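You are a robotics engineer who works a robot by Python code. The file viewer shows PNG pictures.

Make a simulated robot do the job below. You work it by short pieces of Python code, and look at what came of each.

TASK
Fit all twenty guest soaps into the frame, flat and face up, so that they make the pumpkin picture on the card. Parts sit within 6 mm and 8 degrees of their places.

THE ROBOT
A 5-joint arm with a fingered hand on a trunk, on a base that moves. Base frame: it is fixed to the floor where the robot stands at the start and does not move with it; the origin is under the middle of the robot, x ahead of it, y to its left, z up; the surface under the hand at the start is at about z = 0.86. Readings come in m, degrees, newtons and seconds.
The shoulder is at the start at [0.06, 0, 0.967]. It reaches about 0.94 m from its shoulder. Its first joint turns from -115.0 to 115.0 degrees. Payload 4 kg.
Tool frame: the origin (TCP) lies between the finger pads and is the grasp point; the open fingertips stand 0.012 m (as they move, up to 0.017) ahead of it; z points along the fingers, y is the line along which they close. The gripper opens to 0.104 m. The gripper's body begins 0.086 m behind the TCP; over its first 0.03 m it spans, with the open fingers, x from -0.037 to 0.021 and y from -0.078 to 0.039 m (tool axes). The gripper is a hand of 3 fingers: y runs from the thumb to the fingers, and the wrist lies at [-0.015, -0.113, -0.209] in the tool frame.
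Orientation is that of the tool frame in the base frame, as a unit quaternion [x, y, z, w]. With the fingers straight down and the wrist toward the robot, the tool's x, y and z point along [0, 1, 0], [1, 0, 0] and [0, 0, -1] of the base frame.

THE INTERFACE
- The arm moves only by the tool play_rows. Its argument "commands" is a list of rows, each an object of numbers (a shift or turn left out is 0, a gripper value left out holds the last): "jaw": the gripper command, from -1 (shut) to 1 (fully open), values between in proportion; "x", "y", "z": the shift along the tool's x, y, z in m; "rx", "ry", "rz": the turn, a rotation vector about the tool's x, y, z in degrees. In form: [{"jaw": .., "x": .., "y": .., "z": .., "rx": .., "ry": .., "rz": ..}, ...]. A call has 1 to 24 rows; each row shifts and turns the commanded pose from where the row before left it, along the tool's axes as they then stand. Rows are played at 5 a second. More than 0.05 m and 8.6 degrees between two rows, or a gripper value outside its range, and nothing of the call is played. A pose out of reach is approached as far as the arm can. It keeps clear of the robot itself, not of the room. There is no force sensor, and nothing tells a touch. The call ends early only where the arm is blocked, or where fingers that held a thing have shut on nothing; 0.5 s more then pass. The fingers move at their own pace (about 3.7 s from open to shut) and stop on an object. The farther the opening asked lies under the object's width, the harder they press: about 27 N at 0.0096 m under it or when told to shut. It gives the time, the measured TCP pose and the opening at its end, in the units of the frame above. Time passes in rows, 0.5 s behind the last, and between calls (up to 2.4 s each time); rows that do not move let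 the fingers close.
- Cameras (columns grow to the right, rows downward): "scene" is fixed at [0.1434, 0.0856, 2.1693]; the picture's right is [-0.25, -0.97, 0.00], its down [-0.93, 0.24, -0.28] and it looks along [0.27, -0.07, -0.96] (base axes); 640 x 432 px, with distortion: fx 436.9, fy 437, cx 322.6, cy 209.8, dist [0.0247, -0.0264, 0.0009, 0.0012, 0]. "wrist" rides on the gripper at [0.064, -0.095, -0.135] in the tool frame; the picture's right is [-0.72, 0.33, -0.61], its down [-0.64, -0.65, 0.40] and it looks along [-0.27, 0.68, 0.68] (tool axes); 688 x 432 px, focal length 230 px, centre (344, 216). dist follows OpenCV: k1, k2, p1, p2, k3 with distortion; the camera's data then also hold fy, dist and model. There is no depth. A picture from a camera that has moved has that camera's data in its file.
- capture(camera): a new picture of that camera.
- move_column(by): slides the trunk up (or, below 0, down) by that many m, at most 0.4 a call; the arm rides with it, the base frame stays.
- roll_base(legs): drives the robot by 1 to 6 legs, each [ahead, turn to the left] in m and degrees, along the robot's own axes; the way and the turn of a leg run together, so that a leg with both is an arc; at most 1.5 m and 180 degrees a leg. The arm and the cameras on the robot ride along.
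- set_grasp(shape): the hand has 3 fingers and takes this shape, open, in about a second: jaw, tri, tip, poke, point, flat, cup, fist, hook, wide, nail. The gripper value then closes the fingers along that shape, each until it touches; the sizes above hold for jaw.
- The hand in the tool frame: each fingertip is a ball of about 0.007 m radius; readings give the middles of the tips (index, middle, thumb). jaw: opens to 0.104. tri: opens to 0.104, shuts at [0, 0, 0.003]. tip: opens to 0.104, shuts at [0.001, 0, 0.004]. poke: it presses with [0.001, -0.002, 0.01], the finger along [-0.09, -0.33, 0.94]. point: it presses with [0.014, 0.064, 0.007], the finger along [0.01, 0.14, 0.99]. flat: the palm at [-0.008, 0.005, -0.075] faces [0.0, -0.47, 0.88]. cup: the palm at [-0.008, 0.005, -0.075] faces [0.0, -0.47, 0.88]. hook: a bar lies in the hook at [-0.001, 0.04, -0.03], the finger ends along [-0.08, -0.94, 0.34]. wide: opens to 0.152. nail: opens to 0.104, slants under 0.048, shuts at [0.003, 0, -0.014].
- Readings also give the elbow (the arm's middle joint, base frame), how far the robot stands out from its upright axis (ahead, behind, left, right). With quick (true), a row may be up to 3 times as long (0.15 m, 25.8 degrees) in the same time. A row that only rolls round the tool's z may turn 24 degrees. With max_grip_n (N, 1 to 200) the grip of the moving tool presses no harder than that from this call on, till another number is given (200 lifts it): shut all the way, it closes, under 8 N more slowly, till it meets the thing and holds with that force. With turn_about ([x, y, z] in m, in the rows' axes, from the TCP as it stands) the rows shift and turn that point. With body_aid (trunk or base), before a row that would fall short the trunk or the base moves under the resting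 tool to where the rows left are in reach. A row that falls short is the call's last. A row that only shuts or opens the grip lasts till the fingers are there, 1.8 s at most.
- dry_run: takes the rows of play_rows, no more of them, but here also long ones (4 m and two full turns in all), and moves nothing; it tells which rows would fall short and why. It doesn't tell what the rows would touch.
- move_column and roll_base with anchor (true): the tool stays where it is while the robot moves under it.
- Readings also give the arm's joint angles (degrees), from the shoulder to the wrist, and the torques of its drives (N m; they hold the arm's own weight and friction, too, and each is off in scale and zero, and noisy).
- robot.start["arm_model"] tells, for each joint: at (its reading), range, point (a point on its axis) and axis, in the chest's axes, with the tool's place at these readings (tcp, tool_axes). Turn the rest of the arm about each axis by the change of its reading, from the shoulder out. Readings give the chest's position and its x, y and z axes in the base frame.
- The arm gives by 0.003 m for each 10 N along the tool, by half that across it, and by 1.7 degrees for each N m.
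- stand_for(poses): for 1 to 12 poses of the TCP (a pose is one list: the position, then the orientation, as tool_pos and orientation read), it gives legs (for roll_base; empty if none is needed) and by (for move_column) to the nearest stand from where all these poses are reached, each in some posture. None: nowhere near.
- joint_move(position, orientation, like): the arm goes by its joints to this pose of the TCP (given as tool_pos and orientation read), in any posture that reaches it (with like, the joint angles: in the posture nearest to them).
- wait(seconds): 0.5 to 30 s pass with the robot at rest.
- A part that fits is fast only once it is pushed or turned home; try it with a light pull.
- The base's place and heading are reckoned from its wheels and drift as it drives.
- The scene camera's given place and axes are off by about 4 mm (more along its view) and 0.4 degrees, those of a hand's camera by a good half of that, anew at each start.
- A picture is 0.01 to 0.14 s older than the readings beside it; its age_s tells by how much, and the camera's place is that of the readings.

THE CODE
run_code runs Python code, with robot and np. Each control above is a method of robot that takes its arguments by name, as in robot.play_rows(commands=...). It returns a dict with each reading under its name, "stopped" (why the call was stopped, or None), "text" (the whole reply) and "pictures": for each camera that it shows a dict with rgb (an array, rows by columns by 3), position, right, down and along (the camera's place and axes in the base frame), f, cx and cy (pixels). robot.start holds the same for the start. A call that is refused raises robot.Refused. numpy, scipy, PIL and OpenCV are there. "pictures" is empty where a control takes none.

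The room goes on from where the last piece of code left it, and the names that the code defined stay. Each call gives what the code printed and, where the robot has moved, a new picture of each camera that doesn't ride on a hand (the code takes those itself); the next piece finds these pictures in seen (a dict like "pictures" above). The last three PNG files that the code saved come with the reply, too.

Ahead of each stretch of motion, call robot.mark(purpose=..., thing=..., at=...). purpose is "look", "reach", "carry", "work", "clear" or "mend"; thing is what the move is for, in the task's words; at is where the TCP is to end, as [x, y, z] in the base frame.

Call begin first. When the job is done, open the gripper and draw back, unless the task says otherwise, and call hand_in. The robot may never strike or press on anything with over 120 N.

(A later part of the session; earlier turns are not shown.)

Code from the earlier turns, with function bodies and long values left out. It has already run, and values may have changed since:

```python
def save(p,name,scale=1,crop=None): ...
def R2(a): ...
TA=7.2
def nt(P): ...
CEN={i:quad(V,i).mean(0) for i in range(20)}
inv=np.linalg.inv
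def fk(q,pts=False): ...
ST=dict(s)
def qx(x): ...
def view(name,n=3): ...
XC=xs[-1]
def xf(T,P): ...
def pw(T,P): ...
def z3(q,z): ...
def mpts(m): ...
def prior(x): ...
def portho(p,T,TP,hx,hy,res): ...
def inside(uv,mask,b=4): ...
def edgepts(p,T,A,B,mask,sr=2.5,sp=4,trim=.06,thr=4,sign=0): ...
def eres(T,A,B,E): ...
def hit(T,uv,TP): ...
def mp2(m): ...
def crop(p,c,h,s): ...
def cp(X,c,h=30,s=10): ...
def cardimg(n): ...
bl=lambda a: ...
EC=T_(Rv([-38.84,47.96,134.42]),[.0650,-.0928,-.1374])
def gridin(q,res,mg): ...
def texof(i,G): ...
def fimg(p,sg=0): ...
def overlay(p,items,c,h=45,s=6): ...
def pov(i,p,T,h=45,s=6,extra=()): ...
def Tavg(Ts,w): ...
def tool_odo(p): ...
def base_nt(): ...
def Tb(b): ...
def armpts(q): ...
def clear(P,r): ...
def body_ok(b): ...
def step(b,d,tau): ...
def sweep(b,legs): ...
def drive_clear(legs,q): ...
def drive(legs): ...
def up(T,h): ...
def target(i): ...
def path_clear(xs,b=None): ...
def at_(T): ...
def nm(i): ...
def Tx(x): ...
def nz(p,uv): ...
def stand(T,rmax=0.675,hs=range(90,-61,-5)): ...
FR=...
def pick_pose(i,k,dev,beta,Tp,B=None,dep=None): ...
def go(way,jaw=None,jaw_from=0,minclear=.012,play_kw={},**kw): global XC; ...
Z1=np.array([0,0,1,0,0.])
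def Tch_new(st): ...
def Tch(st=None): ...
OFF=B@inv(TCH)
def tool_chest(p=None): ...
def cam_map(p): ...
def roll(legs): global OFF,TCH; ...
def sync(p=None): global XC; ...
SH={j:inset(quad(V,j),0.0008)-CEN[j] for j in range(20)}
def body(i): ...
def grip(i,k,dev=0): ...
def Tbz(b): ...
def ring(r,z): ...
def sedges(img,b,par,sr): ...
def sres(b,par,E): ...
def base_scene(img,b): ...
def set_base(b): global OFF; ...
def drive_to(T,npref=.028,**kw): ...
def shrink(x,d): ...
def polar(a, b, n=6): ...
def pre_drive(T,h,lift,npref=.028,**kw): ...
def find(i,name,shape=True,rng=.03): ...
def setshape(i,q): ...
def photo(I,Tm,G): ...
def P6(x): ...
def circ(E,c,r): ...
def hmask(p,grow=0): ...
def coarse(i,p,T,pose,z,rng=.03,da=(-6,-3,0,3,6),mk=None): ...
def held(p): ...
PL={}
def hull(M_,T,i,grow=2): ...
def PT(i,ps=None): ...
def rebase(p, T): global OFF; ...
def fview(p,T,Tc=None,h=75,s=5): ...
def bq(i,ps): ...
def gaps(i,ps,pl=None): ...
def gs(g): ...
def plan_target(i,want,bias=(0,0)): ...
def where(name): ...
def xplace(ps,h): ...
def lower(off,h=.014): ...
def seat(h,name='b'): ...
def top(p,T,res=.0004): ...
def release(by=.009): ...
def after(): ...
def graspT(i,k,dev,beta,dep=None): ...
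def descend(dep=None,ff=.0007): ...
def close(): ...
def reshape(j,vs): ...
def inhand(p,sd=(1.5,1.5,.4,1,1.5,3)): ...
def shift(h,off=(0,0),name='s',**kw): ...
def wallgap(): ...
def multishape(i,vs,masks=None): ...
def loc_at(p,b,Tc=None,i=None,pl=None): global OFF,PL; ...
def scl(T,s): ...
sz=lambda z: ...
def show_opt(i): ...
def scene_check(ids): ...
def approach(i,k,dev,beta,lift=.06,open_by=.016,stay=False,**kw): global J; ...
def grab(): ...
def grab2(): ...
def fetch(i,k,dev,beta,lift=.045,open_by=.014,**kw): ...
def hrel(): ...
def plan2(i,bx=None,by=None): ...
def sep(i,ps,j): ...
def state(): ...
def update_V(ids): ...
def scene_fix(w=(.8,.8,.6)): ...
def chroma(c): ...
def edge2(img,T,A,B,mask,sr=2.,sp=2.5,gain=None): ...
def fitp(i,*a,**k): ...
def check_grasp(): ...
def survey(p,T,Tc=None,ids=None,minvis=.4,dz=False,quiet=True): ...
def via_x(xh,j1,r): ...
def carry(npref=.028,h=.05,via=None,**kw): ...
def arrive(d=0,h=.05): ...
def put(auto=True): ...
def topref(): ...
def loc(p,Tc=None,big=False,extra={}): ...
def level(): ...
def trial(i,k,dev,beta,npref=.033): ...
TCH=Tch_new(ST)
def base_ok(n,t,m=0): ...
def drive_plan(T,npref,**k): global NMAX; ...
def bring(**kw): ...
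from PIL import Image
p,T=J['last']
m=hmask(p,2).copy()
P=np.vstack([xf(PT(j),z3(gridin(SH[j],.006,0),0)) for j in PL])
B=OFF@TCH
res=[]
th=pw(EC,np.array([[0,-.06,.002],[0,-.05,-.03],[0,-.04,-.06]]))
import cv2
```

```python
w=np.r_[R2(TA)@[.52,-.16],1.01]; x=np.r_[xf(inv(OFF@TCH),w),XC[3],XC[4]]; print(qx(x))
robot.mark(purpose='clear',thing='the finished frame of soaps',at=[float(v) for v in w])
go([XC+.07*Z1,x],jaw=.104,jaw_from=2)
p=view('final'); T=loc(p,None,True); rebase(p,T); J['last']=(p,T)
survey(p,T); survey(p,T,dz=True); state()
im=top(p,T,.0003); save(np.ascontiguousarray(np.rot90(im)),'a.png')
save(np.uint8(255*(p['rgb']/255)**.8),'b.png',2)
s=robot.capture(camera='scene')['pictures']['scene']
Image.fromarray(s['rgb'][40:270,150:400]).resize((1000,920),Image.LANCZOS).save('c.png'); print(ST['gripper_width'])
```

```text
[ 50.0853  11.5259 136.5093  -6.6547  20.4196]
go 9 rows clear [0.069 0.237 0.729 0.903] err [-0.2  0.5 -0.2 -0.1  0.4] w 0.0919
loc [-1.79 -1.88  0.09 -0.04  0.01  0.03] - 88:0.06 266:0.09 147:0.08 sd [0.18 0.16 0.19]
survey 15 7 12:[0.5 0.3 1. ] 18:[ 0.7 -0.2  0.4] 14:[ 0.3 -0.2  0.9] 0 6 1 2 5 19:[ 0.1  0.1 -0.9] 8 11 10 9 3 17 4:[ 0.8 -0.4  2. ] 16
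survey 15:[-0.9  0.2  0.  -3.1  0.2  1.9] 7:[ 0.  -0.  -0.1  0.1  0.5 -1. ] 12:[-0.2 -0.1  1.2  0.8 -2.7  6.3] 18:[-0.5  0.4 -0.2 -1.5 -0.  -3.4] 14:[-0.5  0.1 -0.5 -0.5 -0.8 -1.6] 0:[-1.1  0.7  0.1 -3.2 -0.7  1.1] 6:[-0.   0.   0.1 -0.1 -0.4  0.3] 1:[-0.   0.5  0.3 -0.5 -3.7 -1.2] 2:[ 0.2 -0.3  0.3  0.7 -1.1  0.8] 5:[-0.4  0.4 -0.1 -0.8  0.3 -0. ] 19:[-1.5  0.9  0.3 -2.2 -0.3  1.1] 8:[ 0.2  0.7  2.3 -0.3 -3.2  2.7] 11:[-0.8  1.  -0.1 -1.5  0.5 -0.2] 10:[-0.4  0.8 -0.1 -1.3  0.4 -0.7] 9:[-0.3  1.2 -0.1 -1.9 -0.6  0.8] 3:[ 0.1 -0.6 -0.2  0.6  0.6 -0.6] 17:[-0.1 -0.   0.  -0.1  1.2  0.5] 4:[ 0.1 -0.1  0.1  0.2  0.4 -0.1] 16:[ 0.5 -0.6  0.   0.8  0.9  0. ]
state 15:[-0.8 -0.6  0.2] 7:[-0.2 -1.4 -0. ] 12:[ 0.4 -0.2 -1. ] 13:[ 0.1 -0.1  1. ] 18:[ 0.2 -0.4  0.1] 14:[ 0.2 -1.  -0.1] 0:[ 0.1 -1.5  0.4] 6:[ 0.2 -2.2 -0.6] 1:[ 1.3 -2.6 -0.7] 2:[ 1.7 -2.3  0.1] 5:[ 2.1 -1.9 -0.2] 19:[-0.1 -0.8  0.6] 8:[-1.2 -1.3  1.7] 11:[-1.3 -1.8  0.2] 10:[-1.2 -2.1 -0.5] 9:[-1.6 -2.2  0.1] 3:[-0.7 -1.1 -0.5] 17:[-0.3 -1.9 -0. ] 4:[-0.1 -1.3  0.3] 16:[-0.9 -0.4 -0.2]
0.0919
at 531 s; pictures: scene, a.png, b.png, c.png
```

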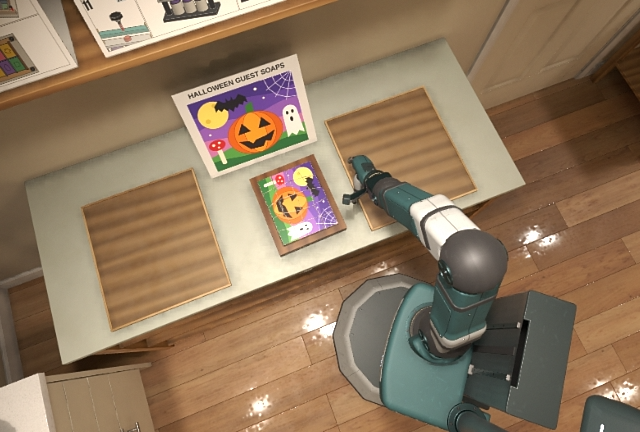

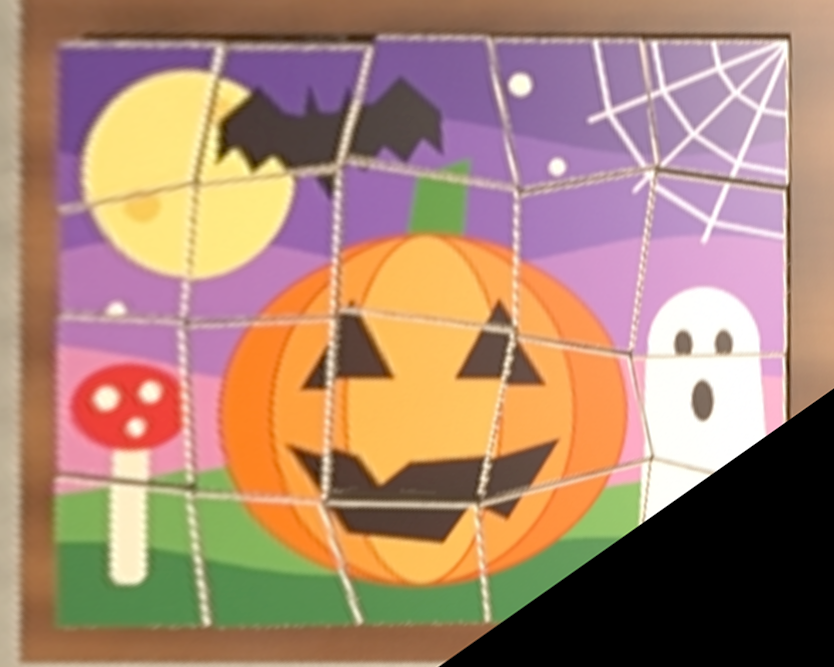

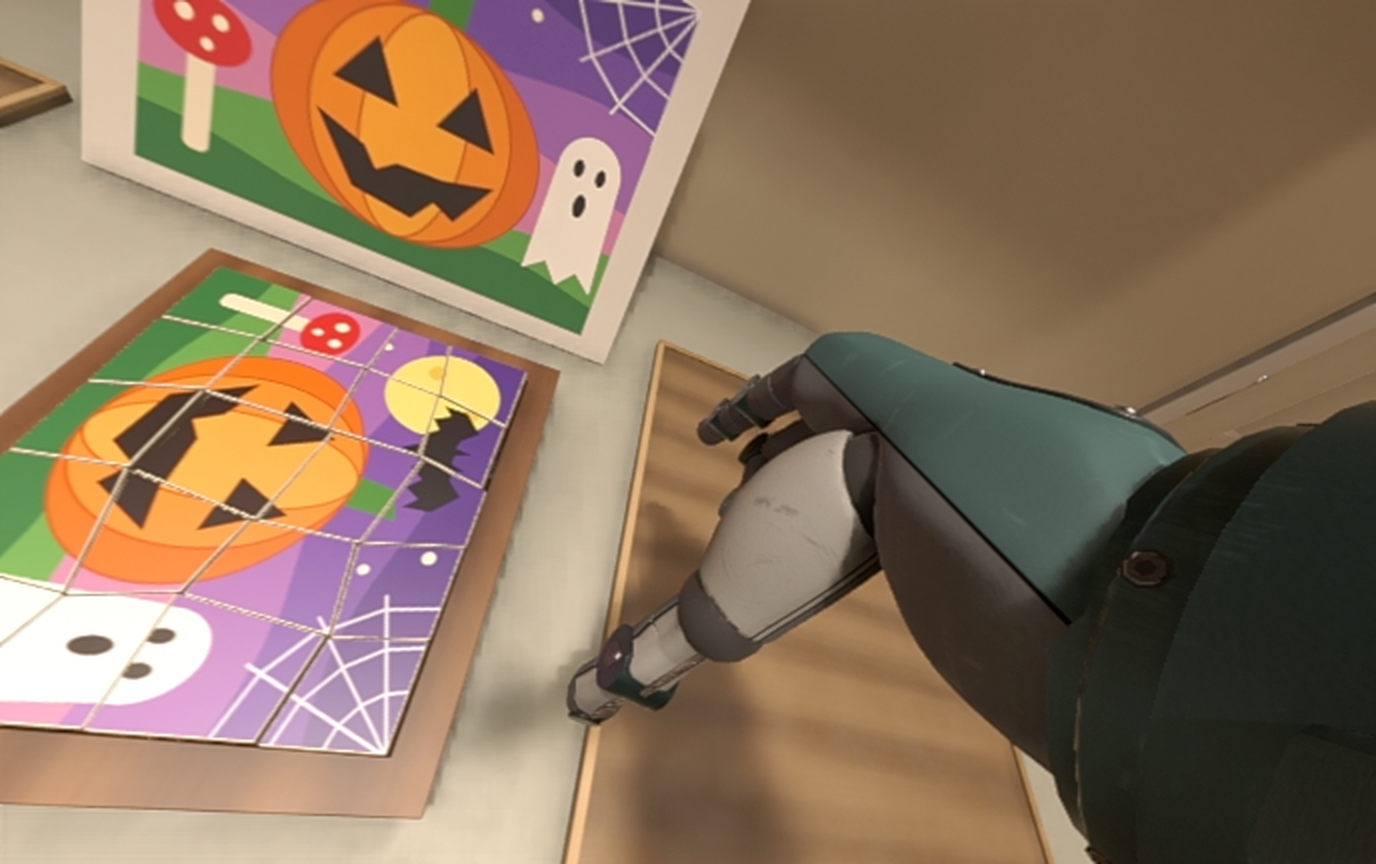

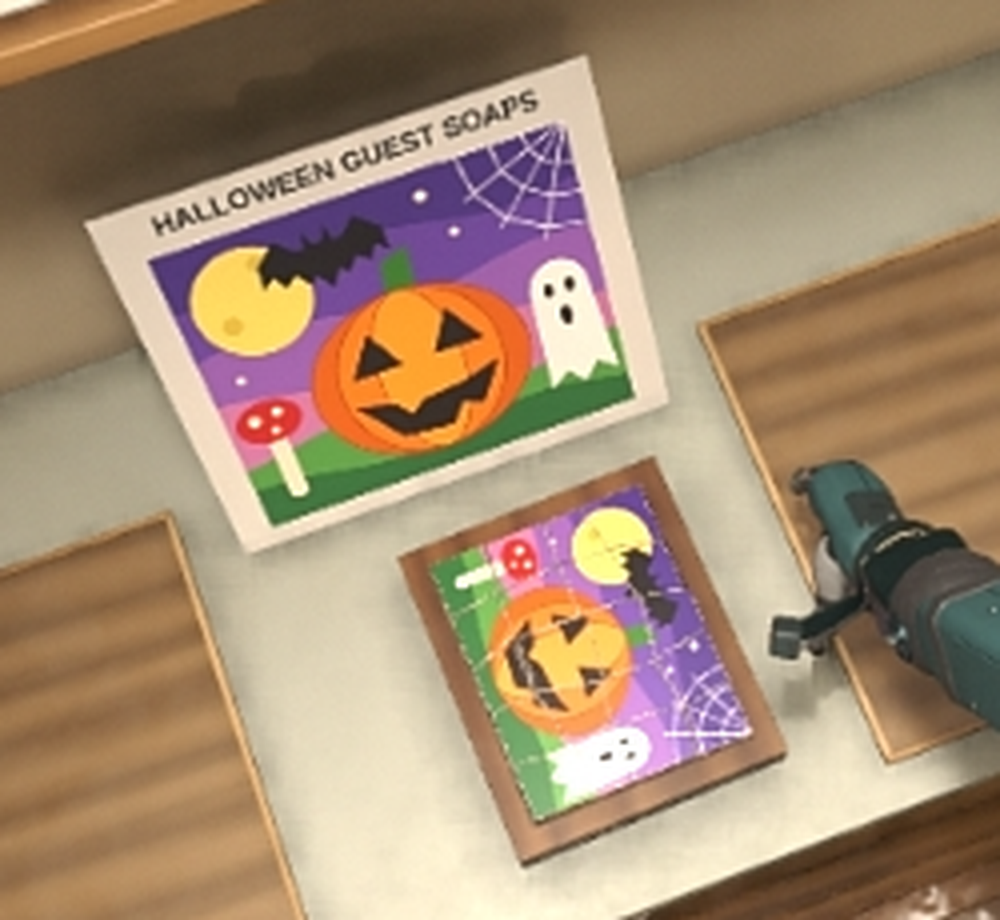

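```python
a=robot.start['pictures']['scene']['rgb']; b=robot.capture(camera='scene')['pictures']['scene']['rgb']
d=np.clip(np.abs(a.astype(int)-b)*3,0,255).astype(np.uint8)
save(np.vstack([np.hstack([a,b]),np.hstack([d,(a//2+b//2)])]),'a.png',1.2)
e=np.array([(PL[j]-np.r_[CEN[j],0])*[1e3,1e3,1] for j in PL]); print(len(PL),np.hypot(e[:,0],e[:,1]).max(),abs(e[:,2]).max())
```

```text
20 2.873074659856629 1.7042417599028556
at 533 s; pictures: a.png
```

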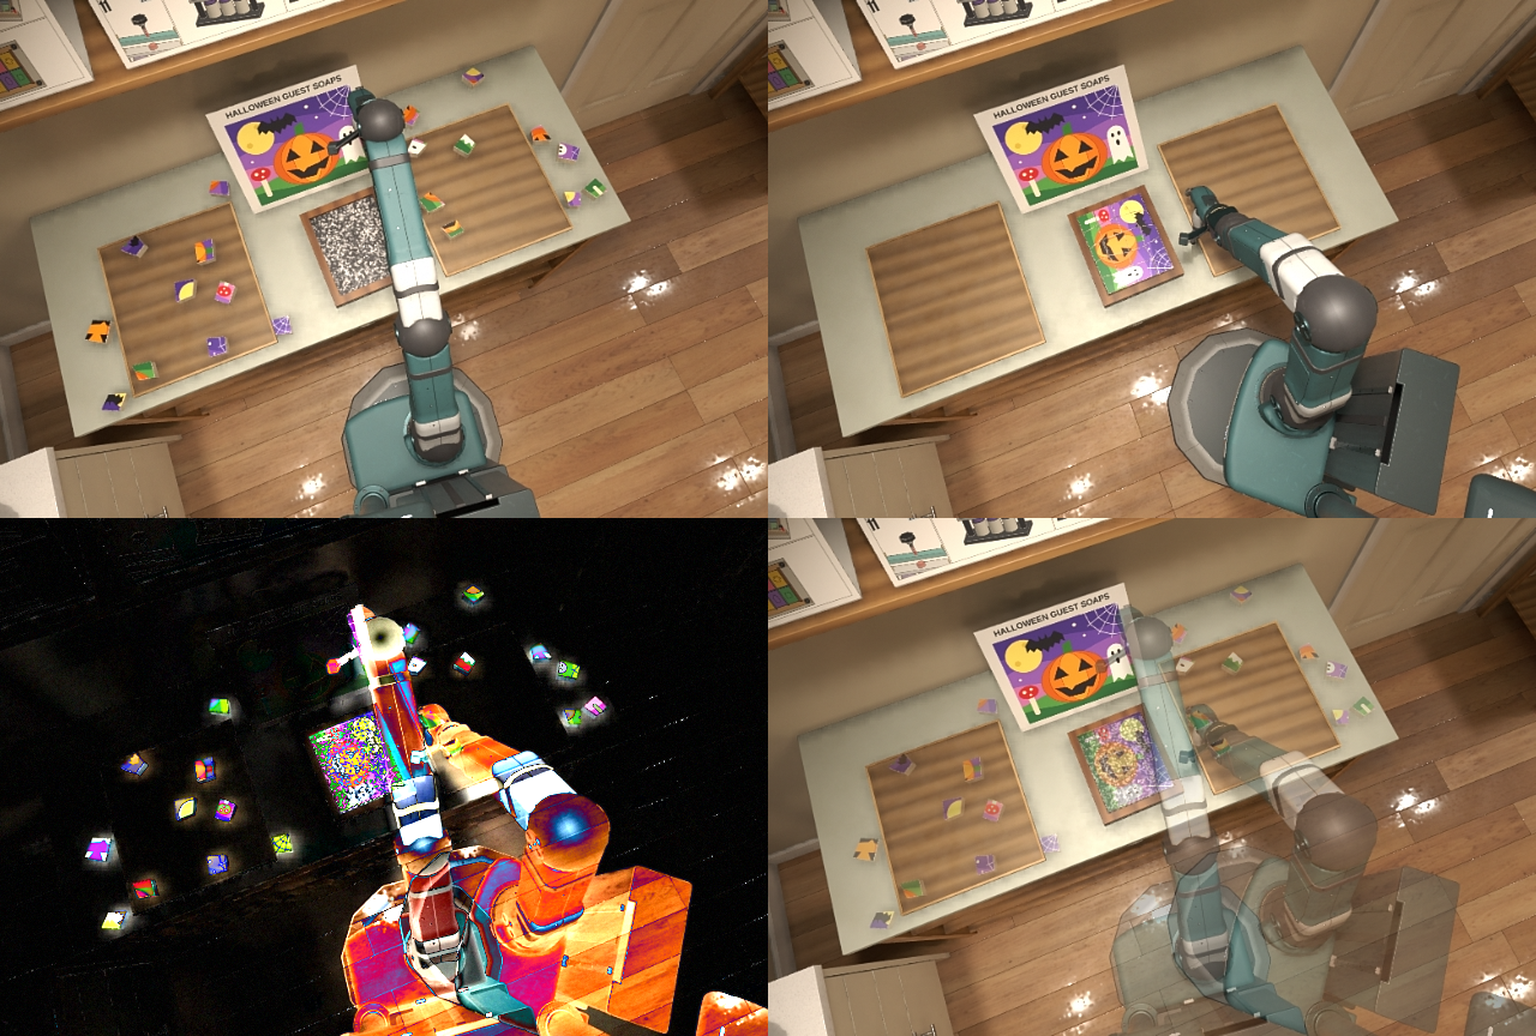

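Request:
hand_in()

```text
Handed in.
```

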